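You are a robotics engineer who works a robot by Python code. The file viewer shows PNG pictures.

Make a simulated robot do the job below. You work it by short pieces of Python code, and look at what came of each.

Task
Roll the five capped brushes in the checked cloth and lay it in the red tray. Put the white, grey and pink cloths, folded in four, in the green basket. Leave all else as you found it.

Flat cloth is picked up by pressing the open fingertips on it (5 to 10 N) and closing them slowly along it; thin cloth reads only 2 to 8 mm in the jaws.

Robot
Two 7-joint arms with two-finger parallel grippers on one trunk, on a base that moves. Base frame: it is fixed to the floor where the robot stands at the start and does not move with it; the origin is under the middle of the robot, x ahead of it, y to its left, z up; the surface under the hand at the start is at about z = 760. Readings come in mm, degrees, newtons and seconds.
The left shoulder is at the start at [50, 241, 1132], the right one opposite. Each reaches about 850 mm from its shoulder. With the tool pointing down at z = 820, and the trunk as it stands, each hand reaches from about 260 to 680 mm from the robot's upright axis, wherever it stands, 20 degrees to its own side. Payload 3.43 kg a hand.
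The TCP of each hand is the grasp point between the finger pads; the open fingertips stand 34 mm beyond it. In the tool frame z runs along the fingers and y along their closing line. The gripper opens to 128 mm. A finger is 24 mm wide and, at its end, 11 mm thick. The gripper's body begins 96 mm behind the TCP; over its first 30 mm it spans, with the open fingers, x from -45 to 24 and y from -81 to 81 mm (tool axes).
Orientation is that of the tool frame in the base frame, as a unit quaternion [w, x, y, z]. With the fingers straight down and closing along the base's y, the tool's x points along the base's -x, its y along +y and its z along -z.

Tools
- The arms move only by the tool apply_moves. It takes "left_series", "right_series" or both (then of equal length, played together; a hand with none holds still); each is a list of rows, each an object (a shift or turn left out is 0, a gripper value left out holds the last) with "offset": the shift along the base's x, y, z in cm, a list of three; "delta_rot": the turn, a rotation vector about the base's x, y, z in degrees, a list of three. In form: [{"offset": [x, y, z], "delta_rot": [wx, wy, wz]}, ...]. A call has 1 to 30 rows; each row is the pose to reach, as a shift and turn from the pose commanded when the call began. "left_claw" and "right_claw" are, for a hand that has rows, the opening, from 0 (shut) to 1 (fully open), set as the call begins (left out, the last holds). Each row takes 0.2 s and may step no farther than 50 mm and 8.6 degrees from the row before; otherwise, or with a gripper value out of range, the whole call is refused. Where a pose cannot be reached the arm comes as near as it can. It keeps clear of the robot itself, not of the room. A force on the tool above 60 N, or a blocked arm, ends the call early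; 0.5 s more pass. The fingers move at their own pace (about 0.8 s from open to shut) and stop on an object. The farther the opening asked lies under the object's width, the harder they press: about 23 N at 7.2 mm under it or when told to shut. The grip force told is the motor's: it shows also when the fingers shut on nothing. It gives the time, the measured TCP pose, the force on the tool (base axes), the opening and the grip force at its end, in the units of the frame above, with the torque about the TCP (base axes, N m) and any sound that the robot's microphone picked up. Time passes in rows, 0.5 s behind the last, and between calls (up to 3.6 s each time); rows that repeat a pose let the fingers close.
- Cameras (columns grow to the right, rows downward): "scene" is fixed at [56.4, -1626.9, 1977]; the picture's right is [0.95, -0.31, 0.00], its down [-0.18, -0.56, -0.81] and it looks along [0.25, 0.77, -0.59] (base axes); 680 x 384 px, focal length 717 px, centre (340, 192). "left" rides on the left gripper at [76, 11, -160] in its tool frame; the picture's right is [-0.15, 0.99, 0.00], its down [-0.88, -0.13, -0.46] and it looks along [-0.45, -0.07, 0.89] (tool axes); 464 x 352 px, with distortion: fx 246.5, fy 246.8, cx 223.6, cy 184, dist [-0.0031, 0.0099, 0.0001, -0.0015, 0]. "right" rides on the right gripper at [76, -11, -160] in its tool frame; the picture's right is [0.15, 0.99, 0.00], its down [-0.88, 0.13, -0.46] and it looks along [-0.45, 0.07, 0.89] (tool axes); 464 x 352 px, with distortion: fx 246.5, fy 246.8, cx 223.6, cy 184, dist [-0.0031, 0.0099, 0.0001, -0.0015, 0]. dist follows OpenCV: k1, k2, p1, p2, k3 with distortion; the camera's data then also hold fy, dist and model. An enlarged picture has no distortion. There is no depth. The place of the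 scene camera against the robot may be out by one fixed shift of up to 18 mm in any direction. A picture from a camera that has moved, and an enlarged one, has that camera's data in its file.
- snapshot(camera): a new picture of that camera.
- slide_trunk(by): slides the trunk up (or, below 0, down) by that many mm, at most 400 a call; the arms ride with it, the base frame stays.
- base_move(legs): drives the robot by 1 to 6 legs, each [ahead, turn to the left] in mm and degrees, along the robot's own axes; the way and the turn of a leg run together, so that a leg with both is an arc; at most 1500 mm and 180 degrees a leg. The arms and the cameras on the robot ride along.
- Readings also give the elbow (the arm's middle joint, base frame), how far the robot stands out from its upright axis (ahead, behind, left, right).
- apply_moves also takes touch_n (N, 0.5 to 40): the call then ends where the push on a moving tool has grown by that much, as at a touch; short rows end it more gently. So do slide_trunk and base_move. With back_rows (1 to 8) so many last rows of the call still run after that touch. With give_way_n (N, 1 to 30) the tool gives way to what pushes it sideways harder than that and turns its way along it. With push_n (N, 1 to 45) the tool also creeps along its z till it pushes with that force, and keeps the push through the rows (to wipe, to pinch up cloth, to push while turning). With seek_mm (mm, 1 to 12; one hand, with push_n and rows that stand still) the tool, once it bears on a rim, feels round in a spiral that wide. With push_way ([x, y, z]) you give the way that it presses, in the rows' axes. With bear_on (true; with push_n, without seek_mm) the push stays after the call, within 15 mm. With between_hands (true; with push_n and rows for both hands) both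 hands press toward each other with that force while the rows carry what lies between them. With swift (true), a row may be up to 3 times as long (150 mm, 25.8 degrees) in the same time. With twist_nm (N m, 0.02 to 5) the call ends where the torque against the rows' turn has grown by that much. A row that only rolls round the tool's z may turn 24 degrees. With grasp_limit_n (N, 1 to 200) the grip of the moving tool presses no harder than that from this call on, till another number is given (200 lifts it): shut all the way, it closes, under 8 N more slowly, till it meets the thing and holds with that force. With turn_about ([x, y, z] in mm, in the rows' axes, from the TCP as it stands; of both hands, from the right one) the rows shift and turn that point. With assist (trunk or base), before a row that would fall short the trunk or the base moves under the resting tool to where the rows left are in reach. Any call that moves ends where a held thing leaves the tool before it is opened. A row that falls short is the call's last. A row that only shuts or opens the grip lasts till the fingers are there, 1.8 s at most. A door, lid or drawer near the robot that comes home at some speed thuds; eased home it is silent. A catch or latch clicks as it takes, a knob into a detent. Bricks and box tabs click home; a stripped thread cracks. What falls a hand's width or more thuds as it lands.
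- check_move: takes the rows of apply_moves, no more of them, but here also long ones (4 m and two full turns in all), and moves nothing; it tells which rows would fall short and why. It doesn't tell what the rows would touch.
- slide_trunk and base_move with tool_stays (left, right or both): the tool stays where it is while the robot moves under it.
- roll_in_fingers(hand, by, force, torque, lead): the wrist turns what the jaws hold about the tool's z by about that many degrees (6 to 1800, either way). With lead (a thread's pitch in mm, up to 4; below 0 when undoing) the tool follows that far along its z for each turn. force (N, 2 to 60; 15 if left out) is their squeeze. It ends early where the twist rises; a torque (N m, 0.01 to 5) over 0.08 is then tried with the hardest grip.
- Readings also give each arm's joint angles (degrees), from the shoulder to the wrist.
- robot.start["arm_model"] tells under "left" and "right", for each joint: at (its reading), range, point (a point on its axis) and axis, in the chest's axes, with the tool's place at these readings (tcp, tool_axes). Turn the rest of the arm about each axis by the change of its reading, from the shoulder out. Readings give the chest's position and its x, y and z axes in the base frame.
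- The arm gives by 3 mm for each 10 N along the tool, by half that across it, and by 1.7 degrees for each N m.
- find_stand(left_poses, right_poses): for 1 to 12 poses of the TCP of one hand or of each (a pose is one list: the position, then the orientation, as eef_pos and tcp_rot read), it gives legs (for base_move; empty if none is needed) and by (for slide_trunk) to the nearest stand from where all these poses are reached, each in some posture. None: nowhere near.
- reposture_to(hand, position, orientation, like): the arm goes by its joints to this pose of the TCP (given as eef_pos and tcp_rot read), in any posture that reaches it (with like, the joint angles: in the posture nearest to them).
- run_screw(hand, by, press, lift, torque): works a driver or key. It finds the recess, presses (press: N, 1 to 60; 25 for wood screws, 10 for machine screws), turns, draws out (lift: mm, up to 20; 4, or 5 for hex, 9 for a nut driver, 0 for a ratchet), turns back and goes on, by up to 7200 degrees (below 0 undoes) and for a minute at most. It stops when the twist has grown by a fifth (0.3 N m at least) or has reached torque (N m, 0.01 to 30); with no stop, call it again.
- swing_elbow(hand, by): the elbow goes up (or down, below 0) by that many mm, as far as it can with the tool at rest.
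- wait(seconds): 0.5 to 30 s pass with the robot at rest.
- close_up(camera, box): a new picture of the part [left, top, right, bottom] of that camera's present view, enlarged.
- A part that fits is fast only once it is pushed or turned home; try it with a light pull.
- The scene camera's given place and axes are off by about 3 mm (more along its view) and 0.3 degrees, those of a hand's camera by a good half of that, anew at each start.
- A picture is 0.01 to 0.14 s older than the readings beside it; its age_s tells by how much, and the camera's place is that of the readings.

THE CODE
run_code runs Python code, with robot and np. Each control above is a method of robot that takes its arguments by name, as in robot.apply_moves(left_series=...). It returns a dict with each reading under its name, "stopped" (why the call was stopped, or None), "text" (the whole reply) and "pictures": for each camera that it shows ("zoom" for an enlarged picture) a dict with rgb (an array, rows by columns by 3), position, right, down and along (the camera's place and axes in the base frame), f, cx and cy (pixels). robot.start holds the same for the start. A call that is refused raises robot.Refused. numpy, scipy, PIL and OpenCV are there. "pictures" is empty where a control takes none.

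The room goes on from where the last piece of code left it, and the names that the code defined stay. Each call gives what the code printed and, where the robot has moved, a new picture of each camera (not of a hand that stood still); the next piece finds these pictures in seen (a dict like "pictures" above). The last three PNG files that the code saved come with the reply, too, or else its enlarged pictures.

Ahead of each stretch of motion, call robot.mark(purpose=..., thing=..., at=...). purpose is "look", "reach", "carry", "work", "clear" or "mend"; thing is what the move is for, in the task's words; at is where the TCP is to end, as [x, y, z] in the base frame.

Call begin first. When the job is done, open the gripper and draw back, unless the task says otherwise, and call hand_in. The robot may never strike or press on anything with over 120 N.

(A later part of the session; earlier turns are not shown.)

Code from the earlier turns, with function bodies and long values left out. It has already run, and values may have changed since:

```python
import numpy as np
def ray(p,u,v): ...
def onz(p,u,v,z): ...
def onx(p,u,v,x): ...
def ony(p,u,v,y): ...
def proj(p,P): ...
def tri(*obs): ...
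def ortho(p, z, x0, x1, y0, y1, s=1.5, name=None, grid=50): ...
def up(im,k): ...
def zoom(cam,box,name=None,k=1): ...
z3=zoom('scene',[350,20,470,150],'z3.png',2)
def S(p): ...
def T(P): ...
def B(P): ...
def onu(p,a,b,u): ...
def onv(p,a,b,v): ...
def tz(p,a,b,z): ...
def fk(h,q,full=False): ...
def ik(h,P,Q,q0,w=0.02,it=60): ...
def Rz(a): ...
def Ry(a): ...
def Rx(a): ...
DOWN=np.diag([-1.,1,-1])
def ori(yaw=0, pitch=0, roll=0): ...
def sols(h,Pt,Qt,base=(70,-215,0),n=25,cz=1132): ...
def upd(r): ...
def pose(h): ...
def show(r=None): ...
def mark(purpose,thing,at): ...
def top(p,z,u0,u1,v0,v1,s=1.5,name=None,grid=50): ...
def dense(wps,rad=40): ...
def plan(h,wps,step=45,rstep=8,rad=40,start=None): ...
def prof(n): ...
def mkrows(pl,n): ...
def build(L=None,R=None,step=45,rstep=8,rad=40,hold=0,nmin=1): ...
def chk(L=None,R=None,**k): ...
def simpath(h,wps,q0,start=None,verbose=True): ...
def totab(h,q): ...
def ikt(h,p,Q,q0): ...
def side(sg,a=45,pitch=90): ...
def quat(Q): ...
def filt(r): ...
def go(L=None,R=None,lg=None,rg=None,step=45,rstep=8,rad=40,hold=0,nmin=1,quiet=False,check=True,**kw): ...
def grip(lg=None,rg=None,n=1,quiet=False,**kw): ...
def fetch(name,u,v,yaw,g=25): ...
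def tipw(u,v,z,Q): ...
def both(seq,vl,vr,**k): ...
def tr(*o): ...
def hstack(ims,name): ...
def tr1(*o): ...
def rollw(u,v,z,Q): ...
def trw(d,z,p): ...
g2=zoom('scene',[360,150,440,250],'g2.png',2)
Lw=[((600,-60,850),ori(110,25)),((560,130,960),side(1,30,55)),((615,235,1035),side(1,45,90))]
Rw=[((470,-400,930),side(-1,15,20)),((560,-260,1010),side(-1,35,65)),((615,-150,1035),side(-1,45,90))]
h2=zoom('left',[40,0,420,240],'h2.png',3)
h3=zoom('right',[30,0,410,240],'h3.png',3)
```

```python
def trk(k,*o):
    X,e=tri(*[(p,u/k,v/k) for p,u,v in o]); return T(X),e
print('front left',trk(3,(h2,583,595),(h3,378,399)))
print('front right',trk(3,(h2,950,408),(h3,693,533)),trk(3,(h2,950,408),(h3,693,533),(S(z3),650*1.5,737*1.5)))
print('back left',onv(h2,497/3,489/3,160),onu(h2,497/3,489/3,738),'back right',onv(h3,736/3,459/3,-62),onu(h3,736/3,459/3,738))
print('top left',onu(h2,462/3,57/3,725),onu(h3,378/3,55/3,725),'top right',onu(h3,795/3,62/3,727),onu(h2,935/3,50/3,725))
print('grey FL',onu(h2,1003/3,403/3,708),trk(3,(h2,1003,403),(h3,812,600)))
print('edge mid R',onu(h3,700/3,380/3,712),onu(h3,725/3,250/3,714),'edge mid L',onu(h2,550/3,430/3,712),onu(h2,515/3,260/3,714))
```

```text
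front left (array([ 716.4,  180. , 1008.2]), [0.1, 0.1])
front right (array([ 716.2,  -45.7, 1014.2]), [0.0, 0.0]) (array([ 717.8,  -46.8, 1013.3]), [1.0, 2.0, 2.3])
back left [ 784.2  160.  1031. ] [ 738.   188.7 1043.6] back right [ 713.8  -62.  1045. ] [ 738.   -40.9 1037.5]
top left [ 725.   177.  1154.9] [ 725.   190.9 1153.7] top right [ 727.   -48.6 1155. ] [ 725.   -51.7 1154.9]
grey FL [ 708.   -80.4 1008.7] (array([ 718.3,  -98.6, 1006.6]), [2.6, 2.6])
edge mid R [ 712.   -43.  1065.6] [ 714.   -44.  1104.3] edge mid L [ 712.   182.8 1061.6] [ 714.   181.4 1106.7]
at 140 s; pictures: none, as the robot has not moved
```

```python
AY=38
def corner_w(sg,c,z,depth=19):
    Q=side(sg,AY,90); d=Q[:,2]; t=np.array([c[0],c[1],z])+depth*d
    return [tipw(*(t-55*d),Q),tipw(*t,Q)]
Lw=corner_w(1,(716,180),1021); Rw=corner_w(-1,(717,-46.5),1024)
mark('reach','white cloth',Lw[-1][0])
go(L=Lw,R=Rw,lg=36,rg=36,step=25,rad=20)
h2=zoom('left',[140,70,320,220],'h2.png',1)
h3=zoom('right',[130,70,310,220],'h3.png',1)
hstack([h2['rgb'],h3['rgb']],'m1.png')
```

```text
Traceback (most recent call last):
  File "code61", line 8, in <module>
    go(L=Lw,R=Rw,lg=36,rg=36,step=25,rad=20)
    ~~^^^^^^^^^^^^^^^^^^^^^^^^^^^^^^^^^^^^^^
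  File "code21", line 10, in go
    if 'every row is in reach' not in t: raise RuntimeError(t)
                                         ^^^^^^^^^^^^^^^^^^^^^
RuntimeError: right hand would fall short: row 4, 5, 6, 7 (row 4: the arm would meet the robot's body; short by 23.0 mm and 2.0 degrees; another posture of the arm reaches the last pose; with assist the robot looks for a place from which the rows are in reach)
at 140 s; pictures: scene
```

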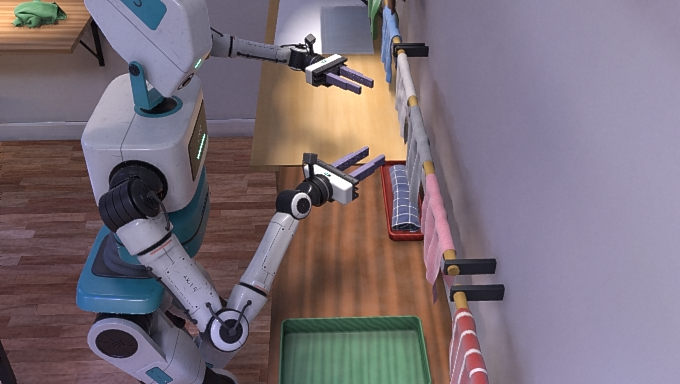

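```python
def corner_w(sg,c,z,depth=19,ay=38,pit=90):
    # yaw inward by ay, then dip the fingers by 90-pit
    Q=Rz(-sg*ay)@Ry(-pit)@Rz(180)@DOWN; d=Q[:,2]; t=np.array([c[0],c[1],z])+depth*d
    return [tipw(*(t-55*d),Q),tipw(*t,Q)]
for ay,pit in((45,90),(45,80),(40,75),(45,70),(40,65)):
    print(ay,pit); chk(R=corner_w(-1,(717,-46.5),1024,ay=ay,pit=pit),step=25,rad=20)
```

```text
45 90
rows 7
every row is in reach
45 80
rows 7
every row is in reach
40 75
rows 7
every row is in reach
45 70
rows 7
every row is in reach
40 65
rows 7
every row is in reach
at 140 s; pictures: scene
```

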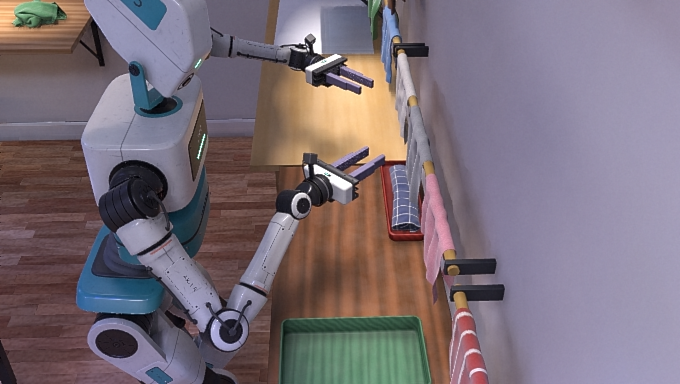

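```python
Lw=corner_w(1,(716,180),1021,ay=40,pit=86); Rw=corner_w(-1,(717,-46.5),1024,ay=44,pit=86)
mark('reach','white cloth',Lw[-1][0])
go(L=Lw,R=Rw,lg=36,rg=36,step=25,rad=20)
h2=zoom('left',[140,70,320,220],'h2.png',1)
h3=zoom('right',[130,70,310,220],'h3.png',1)
hstack([h2['rgb'],h3['rgb']],'m1.png')
```

```text
t 142.1 stopped: None
left [ 705.2  189.7 1021.2] z [0.77, -0.64, -0.07] x [0.05, -0.04, 1.0] gap 36.1 grip 0.0 F [ 2.2 -1.7  1.3] q [103, 78, -124, 81, 26, 40, -118]
right [ 706.9  -56.4 1024.2] z [0.71, 0.7, -0.06] x [0.05, 0.05, 1.0] gap 35.7 grip 0.1 F [-1.8  4.2  0.6] q [42, -2, -45, 88, -162, 32, 11]
at 142 s; pictures: scene, right, left, h2.png, h3.png, m1.png
```

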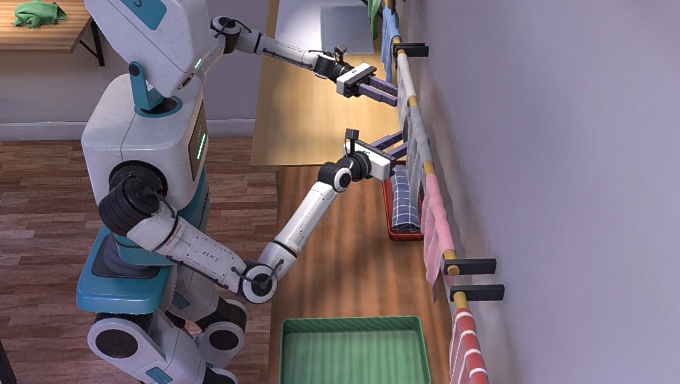

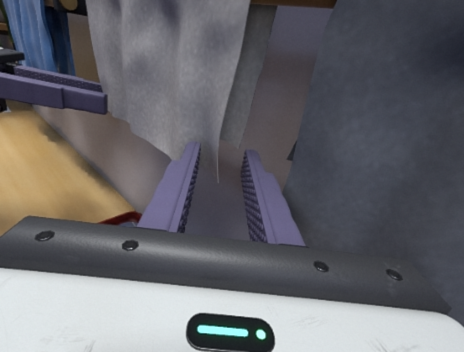

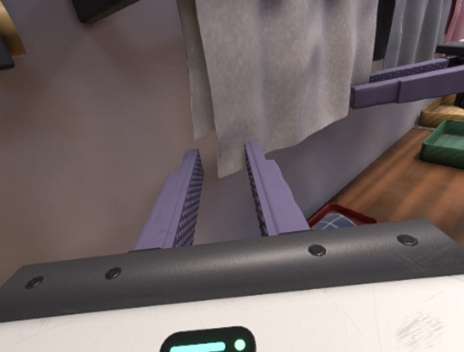

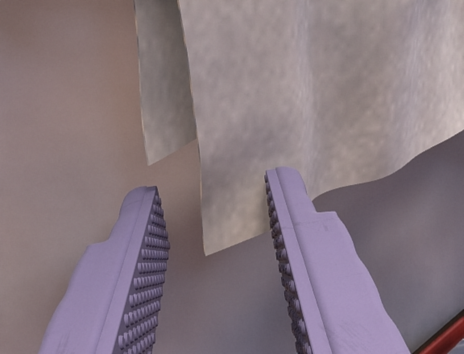

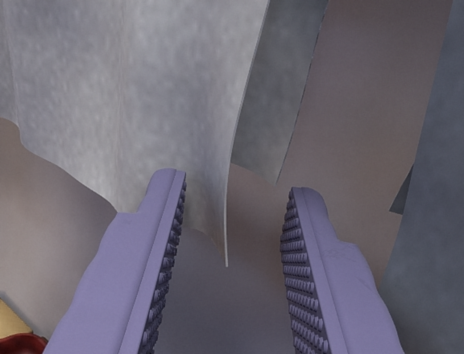

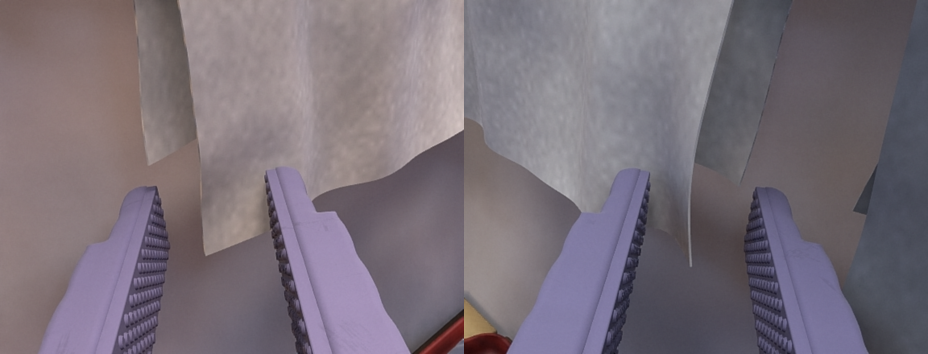

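```python
grip(lg=0,rg=0,n=3,grasp_limit_n=200)
def tip(h):
    p,Q=pose(h); return p+34*Q[:,2]
FG={}
def setform(relax=2):
    tl,tr_=tip('left'),tip('right')
    FG['half']=np.linalg.norm(tl-tr_)/2-relax; FG['QL']=pose('left')[1]; FG['QR']=pose('right')[1]; FG['c']=(tl+tr_)/2
    print(FG['half'],FG['c'])
def form(seq,yaw=0):
    L=[];R=[]
    for u,v,z,rot in seq:
        e=Rz(yaw)@np.array([0,FG['half'],0])
        L.append(tipw(*(np.array([u,v,z])+e),Rz(yaw)@Ry(rot)@FG['QL'])); R.append(tipw(*(np.array([u,v,z])-e),Rz(yaw)@Ry(rot)@FG['QR']))
    return dict(L=L,R=R)
setform()
vc=FG['c'][1]
seq=[(660,vc,1060,15),(560,vc,1130,40),(470,vc-20,1170,60)]
chk(**form(seq+[(450,-210,1060,75),(450,-210,990,80),(570,-210,880,85),(432,-210,778,85)]))
h2=zoom('left',[140,70,320,220],'h2.png',1)
h3=zoom('right',[130,70,310,220],'h3.png',1)
hstack([h2['rgb'],h3['rgb']],'m1.png')
```

```text
t 143.2 stopped: None
left [ 704.6  189.5 1021.3] z [0.77, -0.64, -0.07] x [0.05, -0.04, 1.0] gap 1.9 grip 23.2 F [ 3.  -0.8  1.9] q [103, 78, -124, 81, 26, 40, -118]
right [ 706.8  -56.4 1024. ] z [0.71, 0.7, -0.07] x [0.05, 0.05, 1.0] gap 1.9 grip 23.0 F [-0.9  4.3  0.5] q [43, -2, -45, 88, -162, 33, 11]
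98.24703372067506 [ 730.8   67.5 1020.3]
rows 23
every row is in reach
at 144 s; pictures: scene, right, left, h2.png, h3.png, m1.png
```

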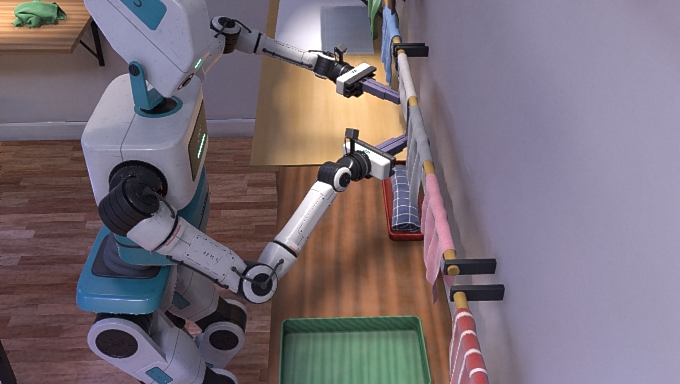

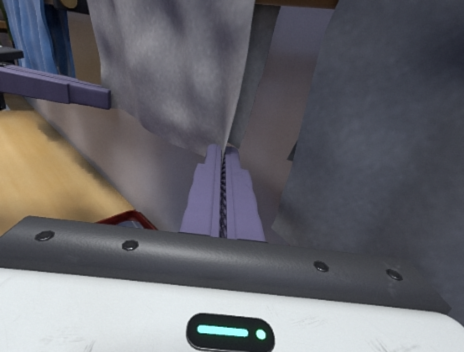

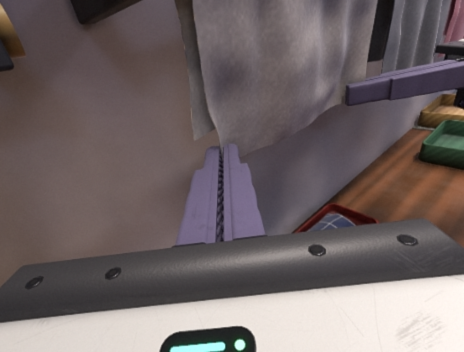

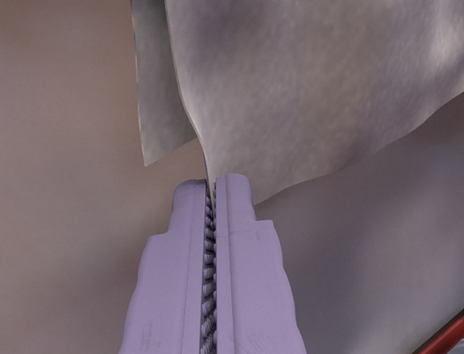

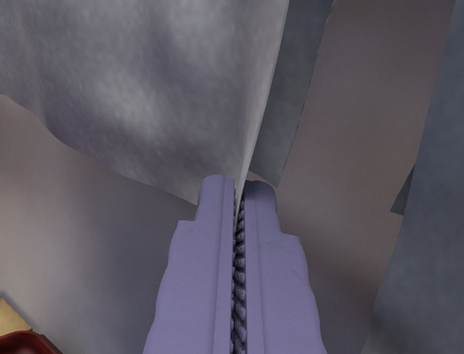

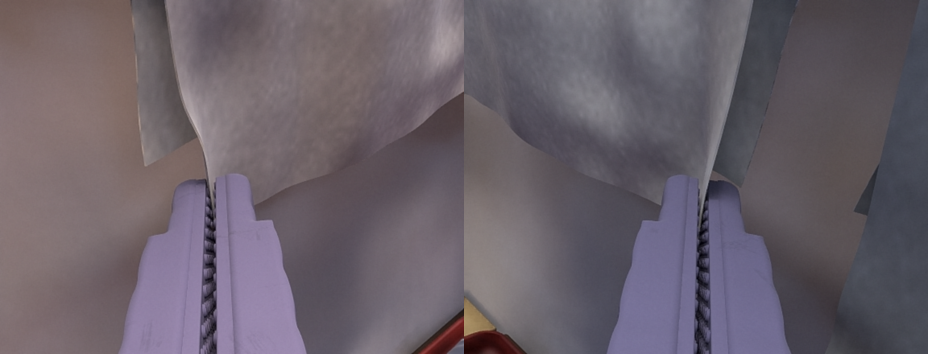

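```python
FG['half']=100
mark('carry','white cloth',(440,-110,1070))
go(**form([(660,vc,1065,15),(560,vc,1140,40),(465,vc-15,1170,60),(440,-100,1120,70),(440,-210,1050,75)]),step=35,rad=50)
g2=zoom('scene',[250,110,430,300],'g2.png',2)
```

```text
t 147.7 stopped: None
left [ 435.4  -87.8 1076. ] z [0.13, -0.64, -0.75] x [0.98, -0.05, 0.21] gap 1.5 grip 23.4 F [-0.2 -0.1 -0.3] q [124, 71, -100, 133, -55, 60, 55]
right [ 435.6 -334.1 1074. ] z [0.12, 0.7, -0.71] x [0.98, 0.05, 0.21] gap 1.9 grip 22.9 F [2.1 2.5 0.6] q [51, 45, -15, 130, -75, 96, 65]
at 148 s; pictures: scene, right, left, g2.png
```

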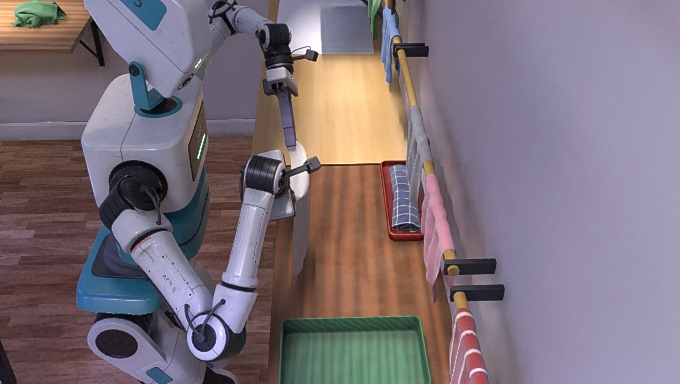

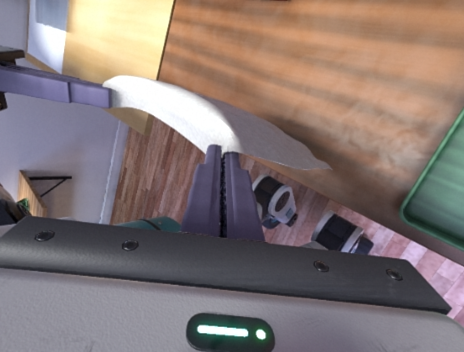

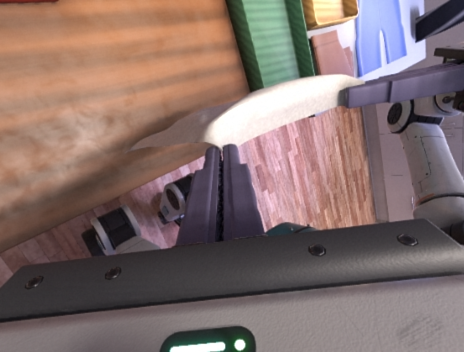

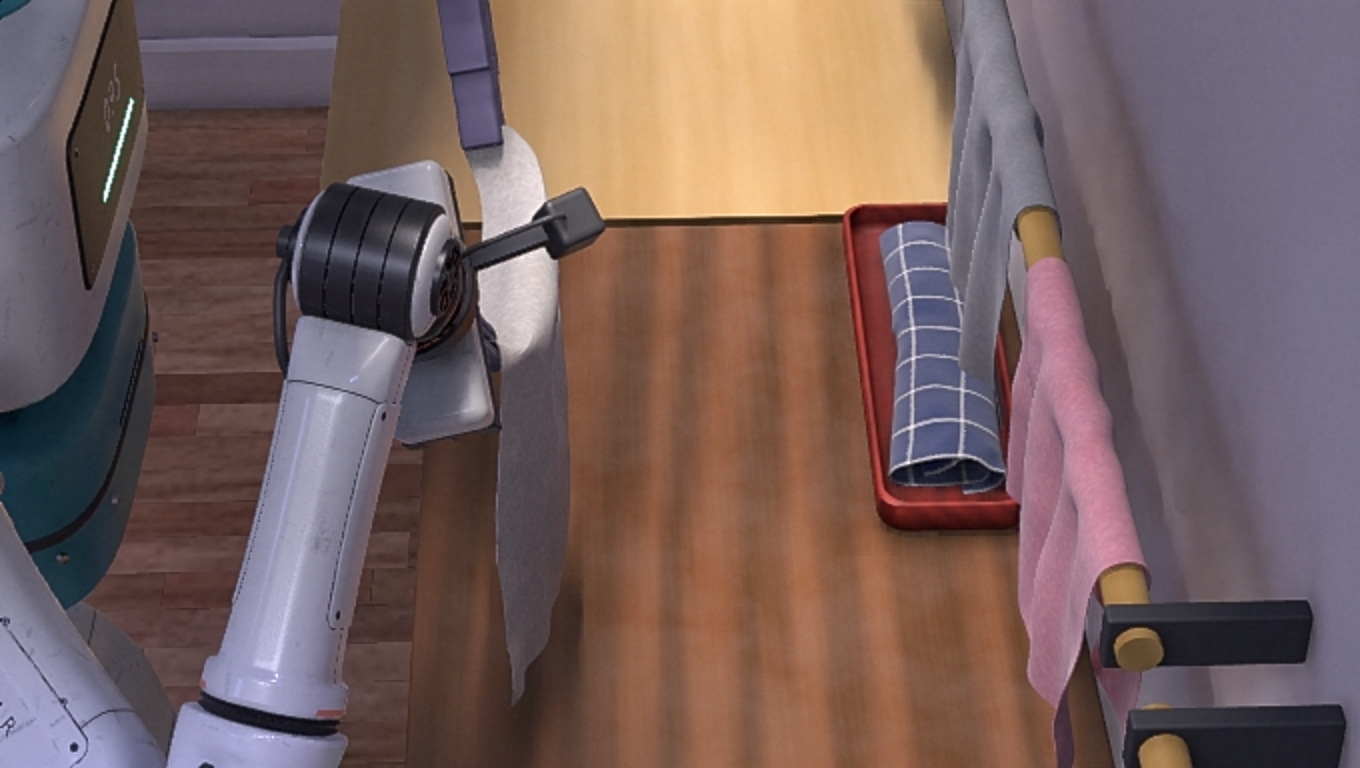

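```python
g2=zoom('scene',[270,130,340,290],'g2.png',2)
h2=zoom('left',[100,50,380,220],'h2.png',2)
h3=zoom('right',[80,50,360,220],'h3.png',2)
```

```text
at 150 s; pictures: g2.png, h2.png, h3.png
```

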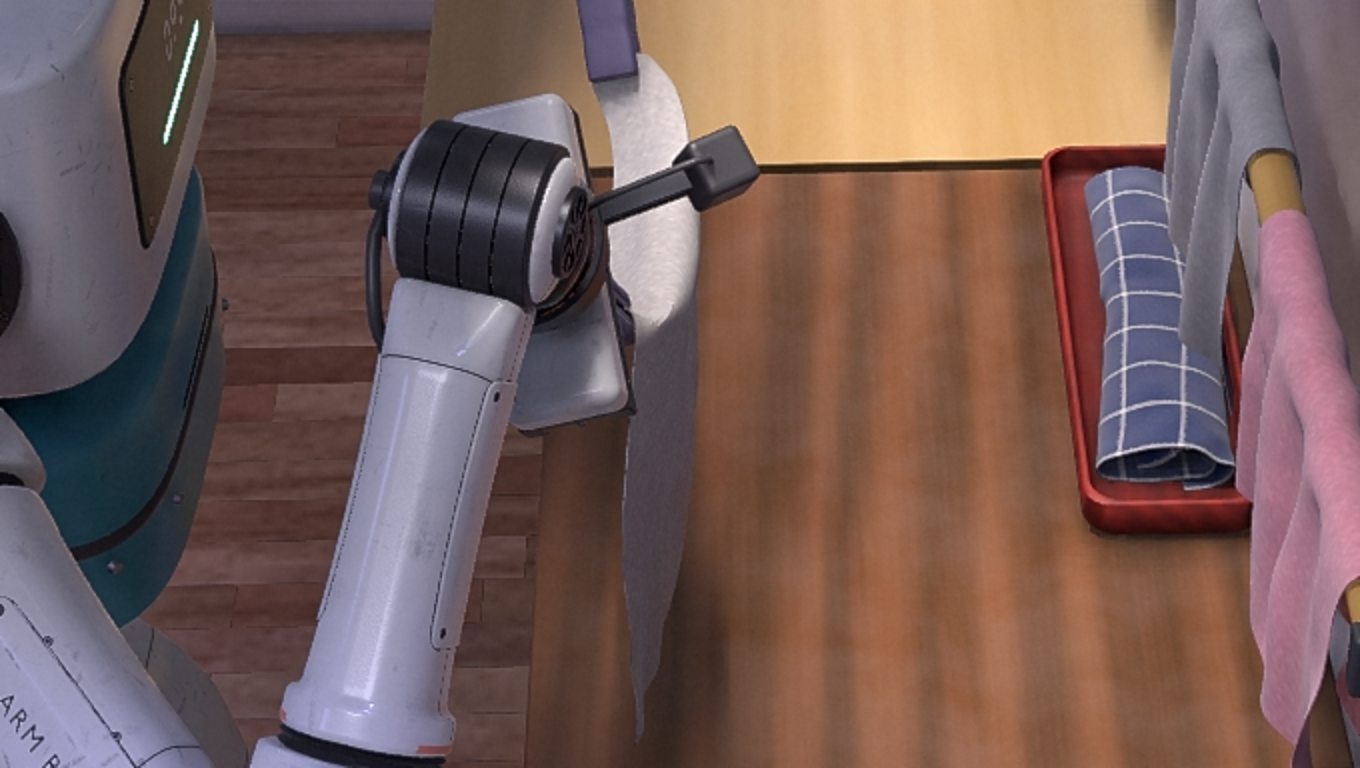

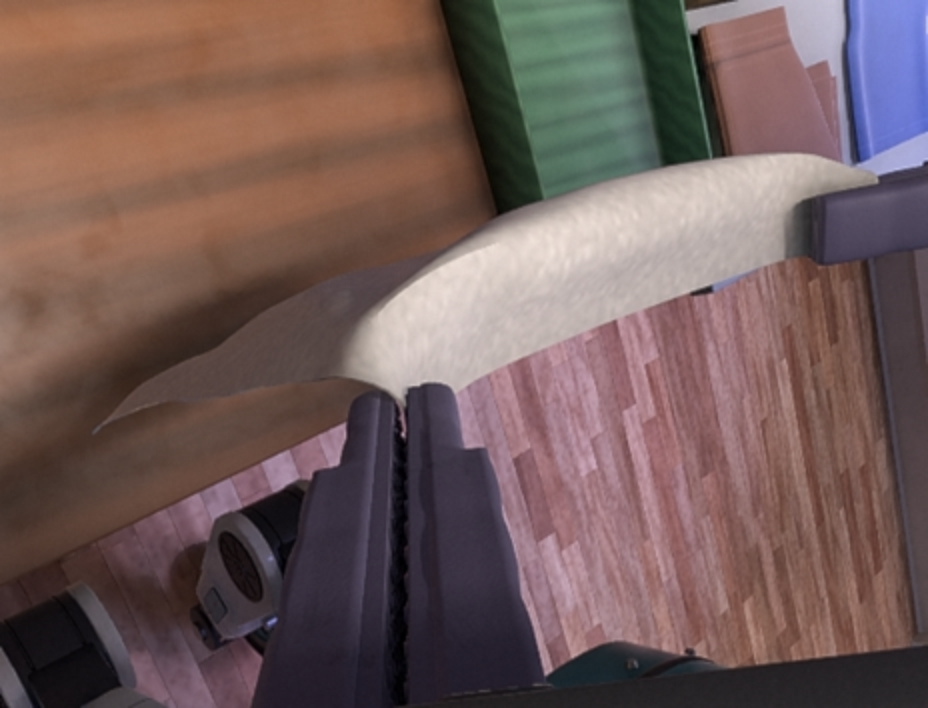

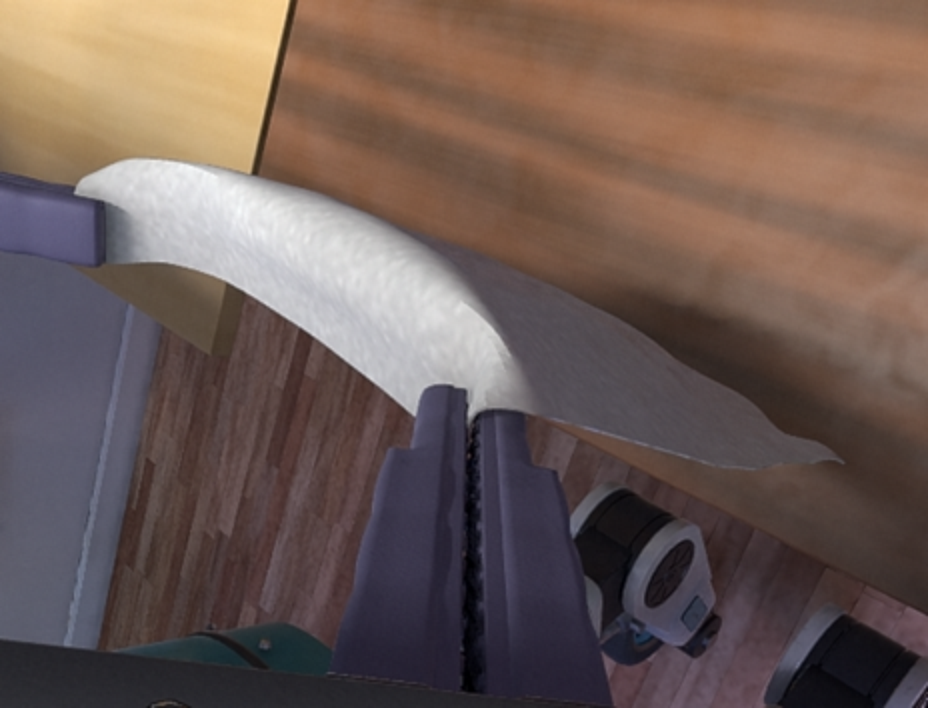

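```python
print(tr((S(g2),639,742),(h3,845,462)), onv(S(g2),639/2,742/2,-328))
print(onu(h2,93/2,434/2,440),tz(h2,93/2,434/2,810))
print(tip('left'),tip('right'))
```

```text
(array([ 444.7, -332.9,  812.3]), [0.0, 0.0]) [ 444.5 -328.   807.7]
[ 440.  -113.1  737.9] [447.1 -95.6 810. ]
[ 439.9 -109.6 1050.4] [ 439.7 -310.4 1049.9]
at 150 s; pictures: none, as the robot has not moved
```

```python
FG['half']=101.5
mark('work','white cloth',(555,-88,905))
go(**form([(412,-210,1018,78),(432,-210,996,80),(475,-210,972,82),(560,-210,882,85)]),step=22,rad=15)
g2=zoom('scene',[270,200,400,315],'g2.png',2)
h2=zoom('left',[60,20,400,240],'h2.png',2)
h3=zoom('right',[60,20,400,240],'h3.png',2)
```

```text
t 152.5 stopped: None
left [560.5 -86.4 908.1] z [0.0, -0.64, -0.77] x [1.0, -0.04, 0.03] gap 1.5 grip 23.0 F [-0.  -0.3  1. ] q [98, 54, -108, 103, -55, 51, 31]
right [ 560.6 -335.3  906.6] z [-0.01, 0.7, -0.72] x [1.0, 0.05, 0.04] gap 1.9 grip 22.9 F [-1.6  2.6  0.8] q [42, 36, -29, 98, -91, 91, 36]
at 153 s; pictures: scene, right, left, g2.png, h2.png, h3.png
```

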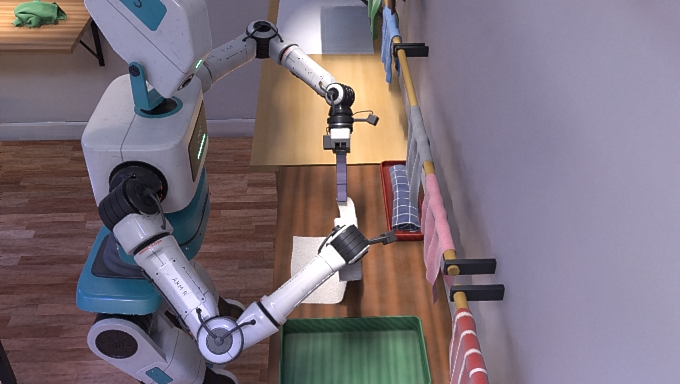

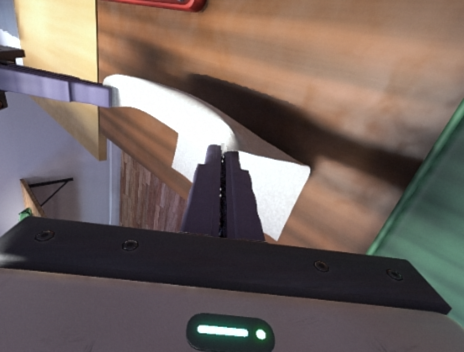

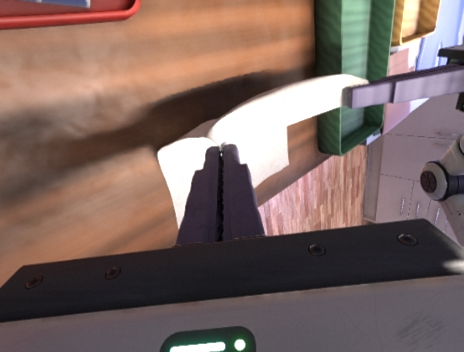

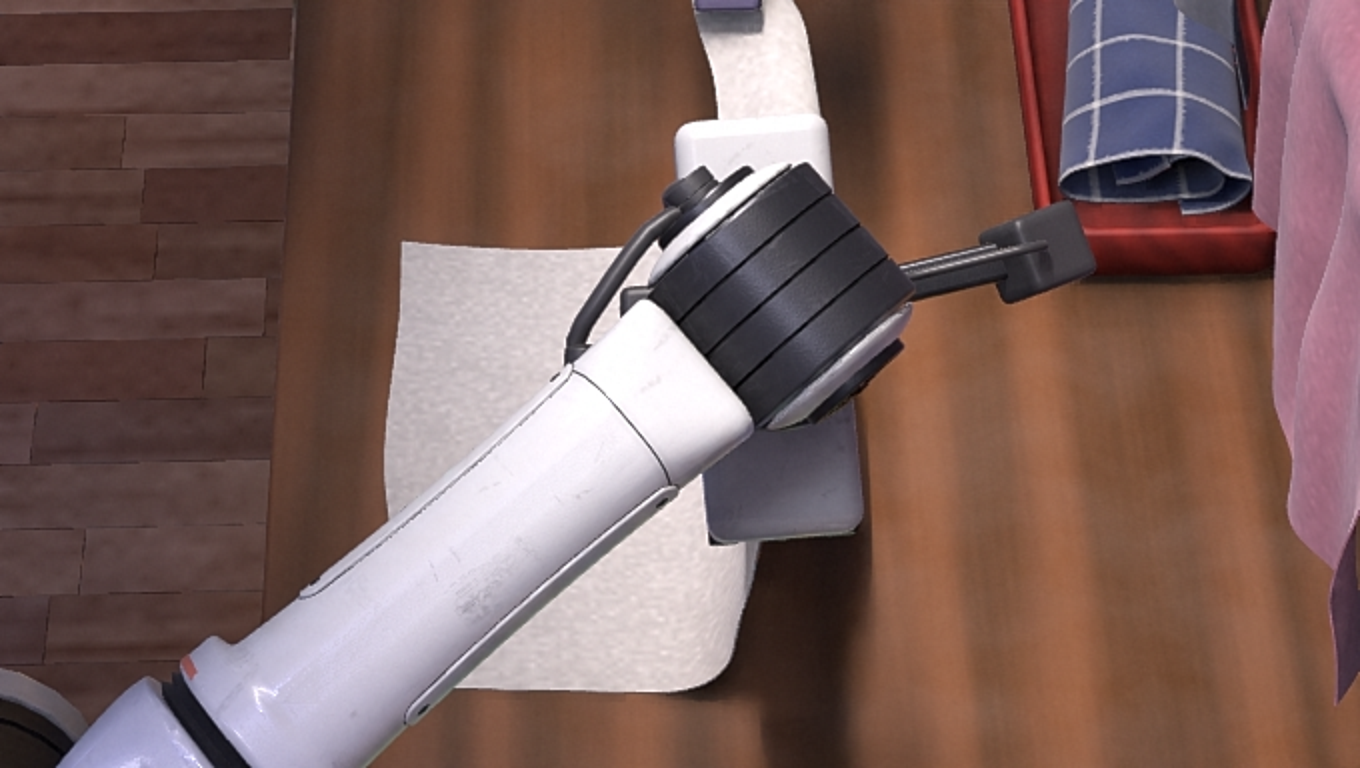

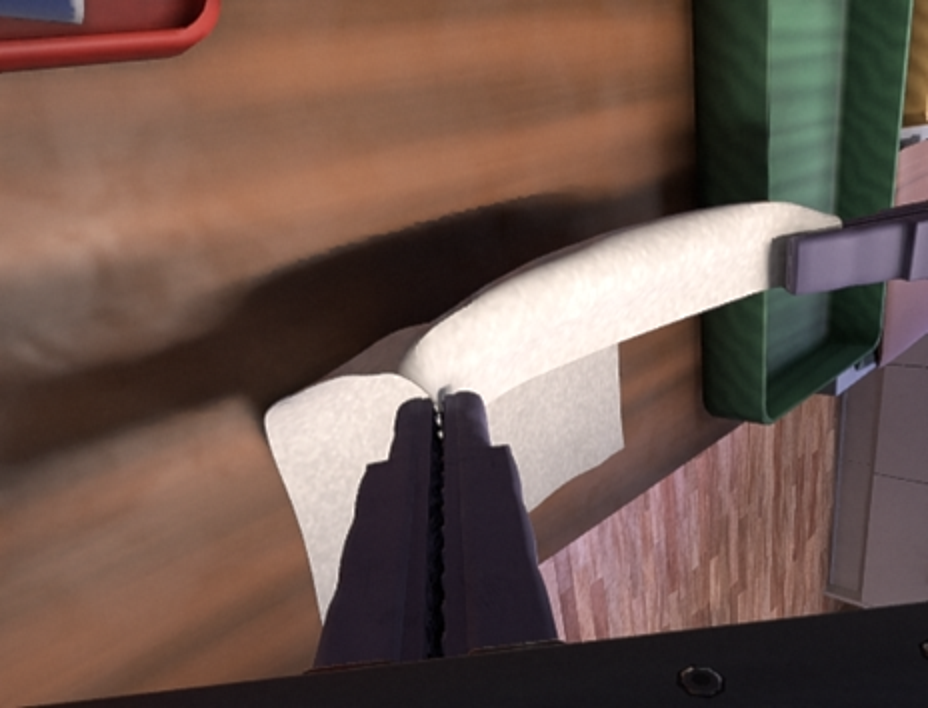

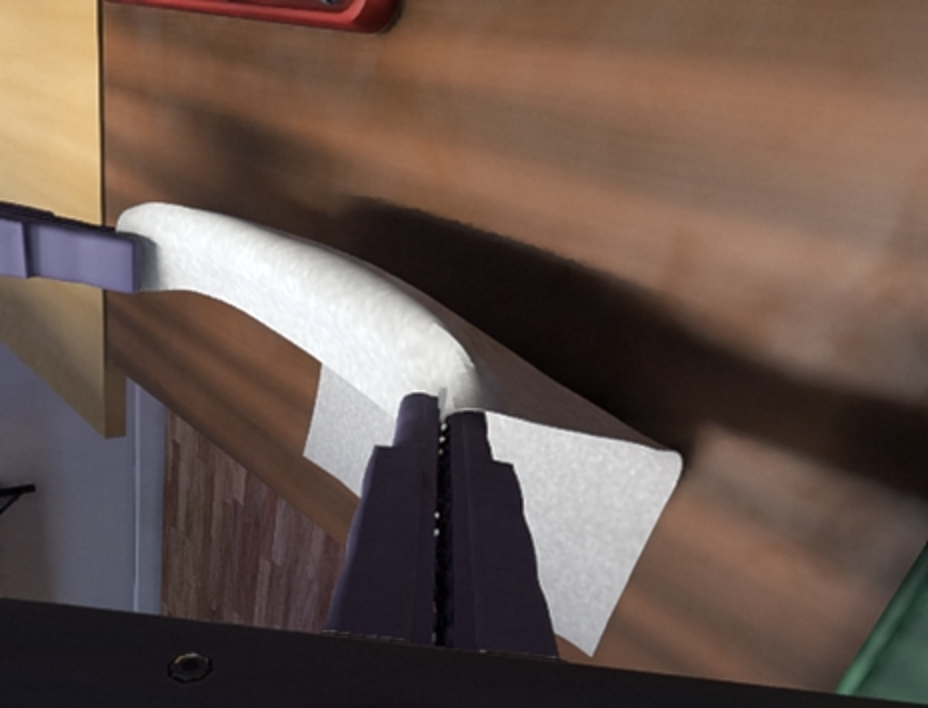

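```python
NLc=[tz(S(g2),402/2,241/2,761),tz(h3,303/2,455/2,761)]; NRc=[tz(h3,592/2,657/2,761),tz(h2,624/2,446/2,761)]
print(NLc,NRc,tz(S(g2),385/2,460/2,761),tz(S(g2),460/2,687/2,761),tz(S(g2),680/2,692/2,761),tz(S(g2),600/2,248/2,761))
```

```text
[array([431.3, -93. , 761. ]), array([429.7, -86.7, 761. ])] [array([ 432.5, -334.8,  761. ]), array([ 436.5, -339. ,  761. ])] [ 427.2 -221.5  761. ] [ 456.3 -341.8  761. ] [ 534.3 -347.   761. ] [ 509.8 -100.1  761. ]
at 153 s; pictures: none, as the robot has not moved
```

```python
mark('work','white cloth',(443,-91,802))
go(**form([(520,-212,850,85),(468,-214,802,85),(443,-214,776,85)]),step=22,rad=25)
g2=zoom('scene',[270,215,380,315],'g2.png',2)
h2=zoom('left',[60,0,400,240],'h2.png',2)
h3=zoom('right',[60,0,400,240],'h3.png',2)
```

```text
t 155.0 stopped: None
left [442.8 -91.  802.3] z [-0.01, -0.64, -0.77] x [1.0, -0.05, 0.03] gap 1.5 grip 22.7 F [ 0.8 -0.8  0.8] q [90, 61, -122, 123, -78, 30, 42]
right [ 442.8 -338.5  800.5] z [-0.0, 0.69, -0.72] x [1.0, 0.05, 0.04] gap 1.9 grip 22.6 F [0.9 0.6 0. ] q [12, 46, -25, 118, -97, 76, 32]
at 155 s; pictures: scene, right, left, g2.png, h2.png, h3.png
```

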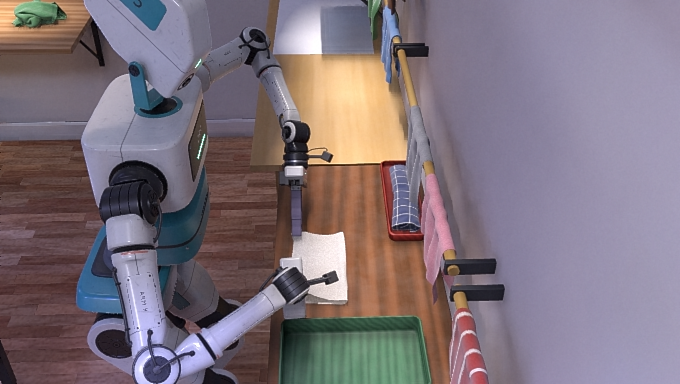

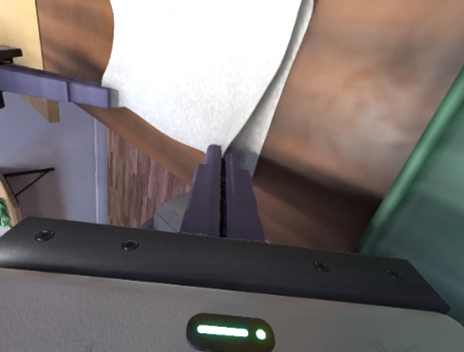

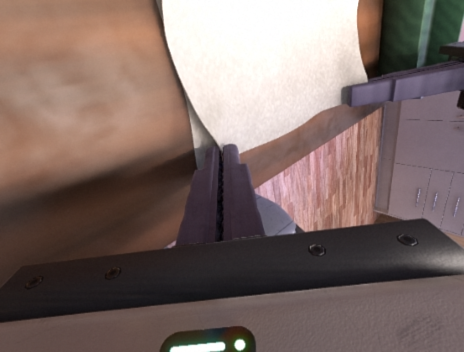

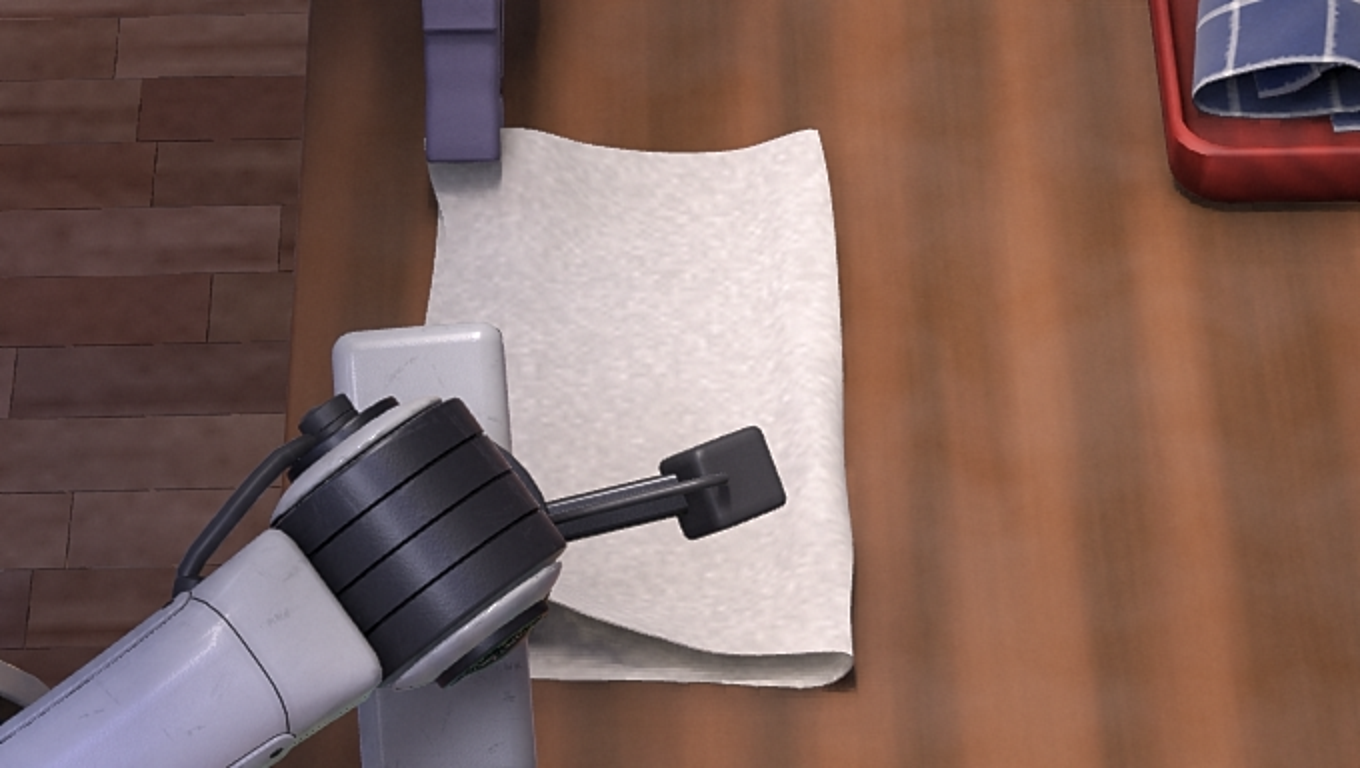

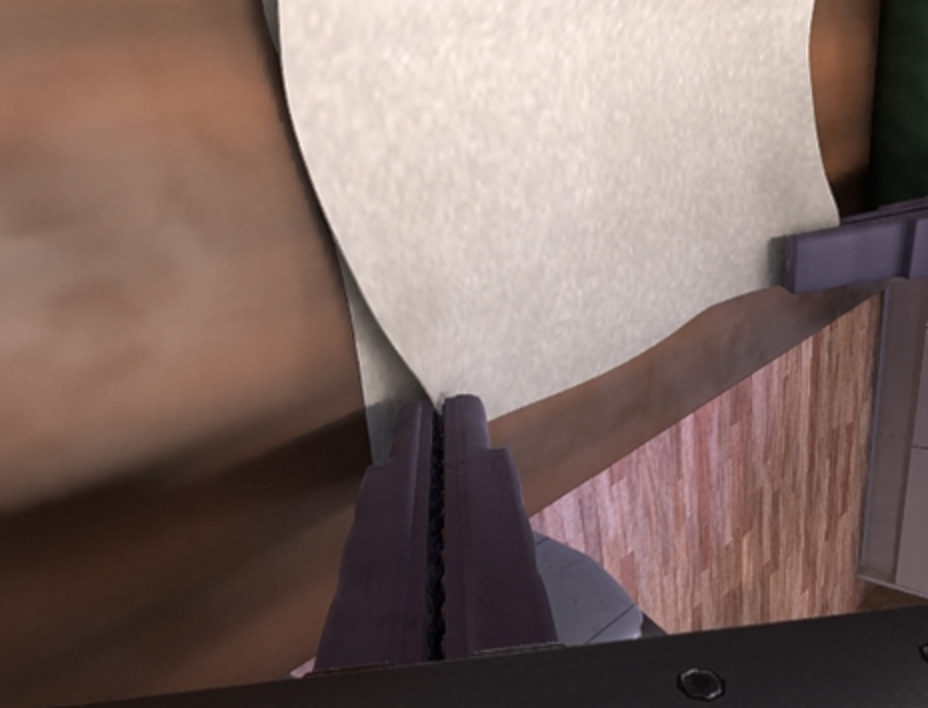

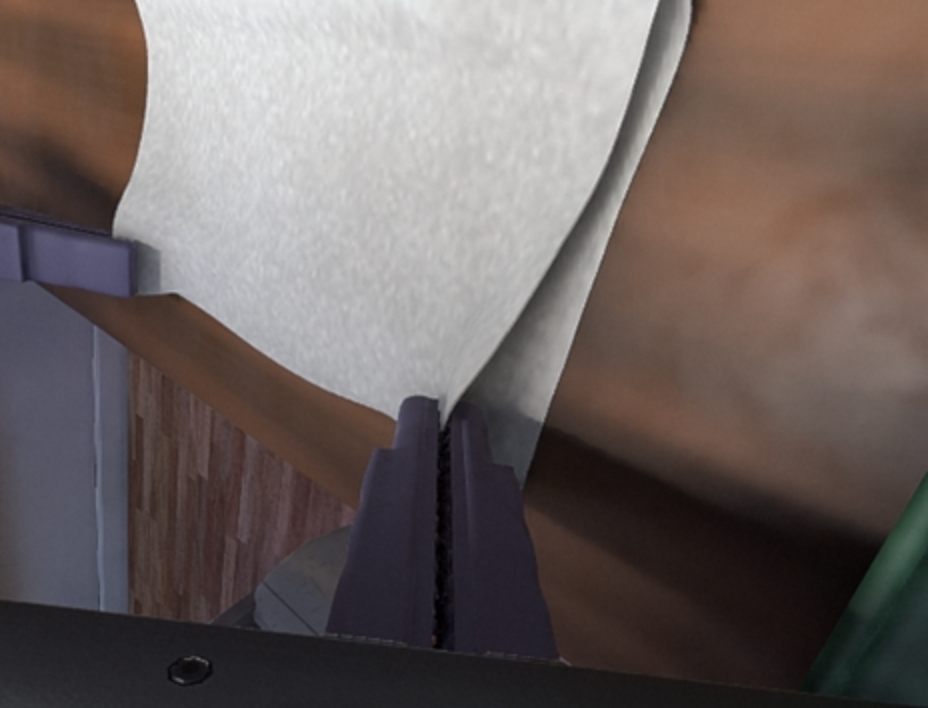

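```python
mark('clear','white cloth',(445,-60,860))
grip(lg=13,rg=13,n=1,quiet=True)
def outw(h,sg,a=38,b=18):
    p,Q=pose(h); return (p+np.array([0,sg*a,b]),Q)
Lw=[outw('left',1),tipw(445,-60,830,ori(180,12,-15)),tipw(446,-104,800,ori(180,15))]
pR=outw('right',-1,26,26)
Rw=[pR,tipw(500,-300,860,ori(180,-4,25)),tipw(548,-104,815,ori(180,-10))]
chk(L=Lw,R=Rw,rad=20)
chk(L=Lw+[tipw(446,-104,761,ori(180,15)),tipw(446,-200,1000,ori(180,15,-20)),tipw(446,-450,1030,ori(180,15,-35)),tipw(446,-590,890,ori(180,15,-35)),tipw(446,-480,775,ori(180,15,-30))],R=Rw+[tipw(548,-104,761,ori(180,-10)),tipw(548,-200,1000,ori(180,-10,-20)),tipw(548,-450,1030,ori(180,-10,-35)),tipw(548,-590,890,ori(180,-10,-35)),tipw(548,-480,775,ori(180,-10,-30))],step=100,rstep=20)
```

```text
rows 10
every row is in reach
rows 14
left hand would fall short: row 11, 12, 13 (row 11: the arm would meet the robot's body; short by 50.0 mm and 0.0 degrees; the last pose is in reach with the trunk moved by -250.0 mm; with assist the robot looks for a place from which the rows are in reach)
at 156 s; pictures: scene, right, left
```

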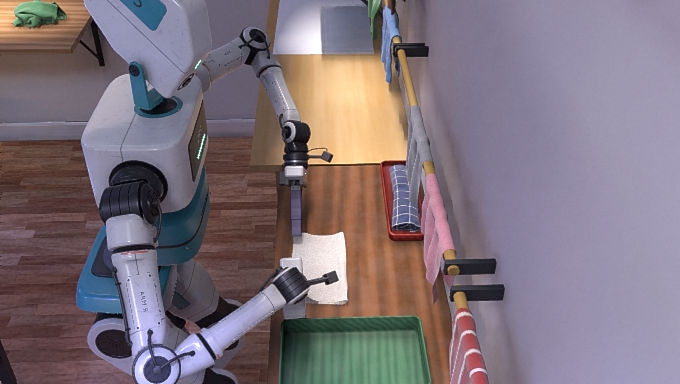

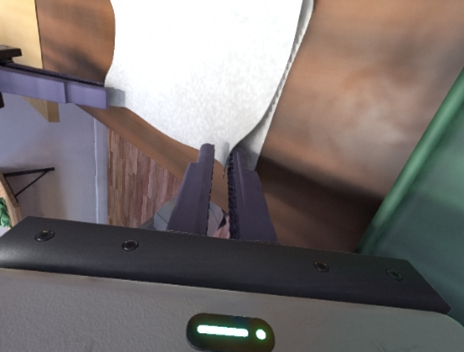

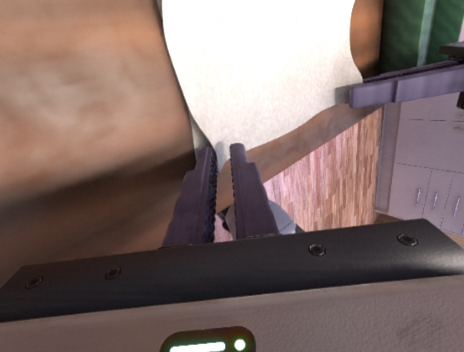

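```python
go(L=Lw,R=Rw,rad=20,step=35)
for du,rl in((0,-45),(30,-35),(30,-45),(60,-35),(60,-45)):
    print(du,rl)
    pth=lambda u,p:[tipw(u,-200,1000,ori(180,p,-20)),tipw(u+du,-450,1020,ori(180,p,rl)),tipw(u+du,-580,890,ori(180,p,rl)),tipw(u+du,-478,775,ori(180,p,-22))]
    chk(L=pth(446,15),R=pth(548,-10),step=60,rstep=12)
g2=zoom('scene',[270,215,380,315],'g2.png',2)
h2=zoom('left',[100,0,400,240],'h2.png',2)
h3=zoom('right',[100,0,400,240],'h3.png',2)
```

```text
t 158.5 stopped: None
left [ 437.3 -104.2  832.1] z [0.26, -0.0, -0.96] x [0.96, 0.0, 0.26] gap 12.5 grip 0.0 F [0.3 0.6 0.2] q [102, 29, -118, 134, -114, 72, 111]
right [ 553.8 -104.8  848.5] z [-0.18, 0.0, -0.98] x [0.98, -0.01, -0.18] gap 12.9 grip 0.1 F [-1.5 -1.8  1.2] q [75, -15, -74, 49, -105, 100, 61]
0 -45
rows 14
left hand would fall short: row 11, 12, 13, 14 (row 11: the arm would meet the robot's body; short by 24.0 mm and 0.0 degrees; no clear posture reaches the last pose from here; it does with the tool turned by [-13.0, -8.0, 1.0] degrees about the base axes; with assist the robot looks for a place from which the rows are in reach)
30 -35
rows 14
left hand would fall short: row 10, 11, 12, 13, 14 (row 10: the arm would meet the robot's body; short by 15.0 mm and 0.0 degrees; no clear posture reaches the last pose from here; it does with the tool turned by [-13.0, -8.0, 1.0] degrees about the base axes; with assist the robot looks for a place from which the rows are in reach)
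30 -45
rows 14
left hand would fall short: row 11, 12, 13, 14 (row 11: the arm would meet the robot's body; short by 14.0 mm and 0.0 degrees; no clear posture reaches the last pose from here; it does with the tool turned by [-13.0, -8.0, 1.0] degrees about the base axes; with assist the robot looks for a place from which the rows are in reach)
60 -35
rows 15
left hand would fall short: row 11, 12, 13, 14, 15 (row 11: the arm would meet the robot's body; short by 23.0 mm and 0.0 degrees; no clear posture reaches the last pose from here; it does with the tool turned by [-13.0, -8.0, 1.0] degrees about the base axes; with assist the robot looks for a place from which the rows are in reach)
60 -45
rows 14
left hand would fall short: row 12, 13, 14 (row 12: the arm would meet the robot's body; short by 47.0 mm and 8.0 degrees; no clear posture reaches the last pose from here; it does with the tool turned by [-13.0, -8.0, 1.0] degrees about the base axes; with assist the robot looks for a place from which the rows are in reach)
at 159 s; pictures: scene, right, left, g2.png, h2.png, h3.png
```

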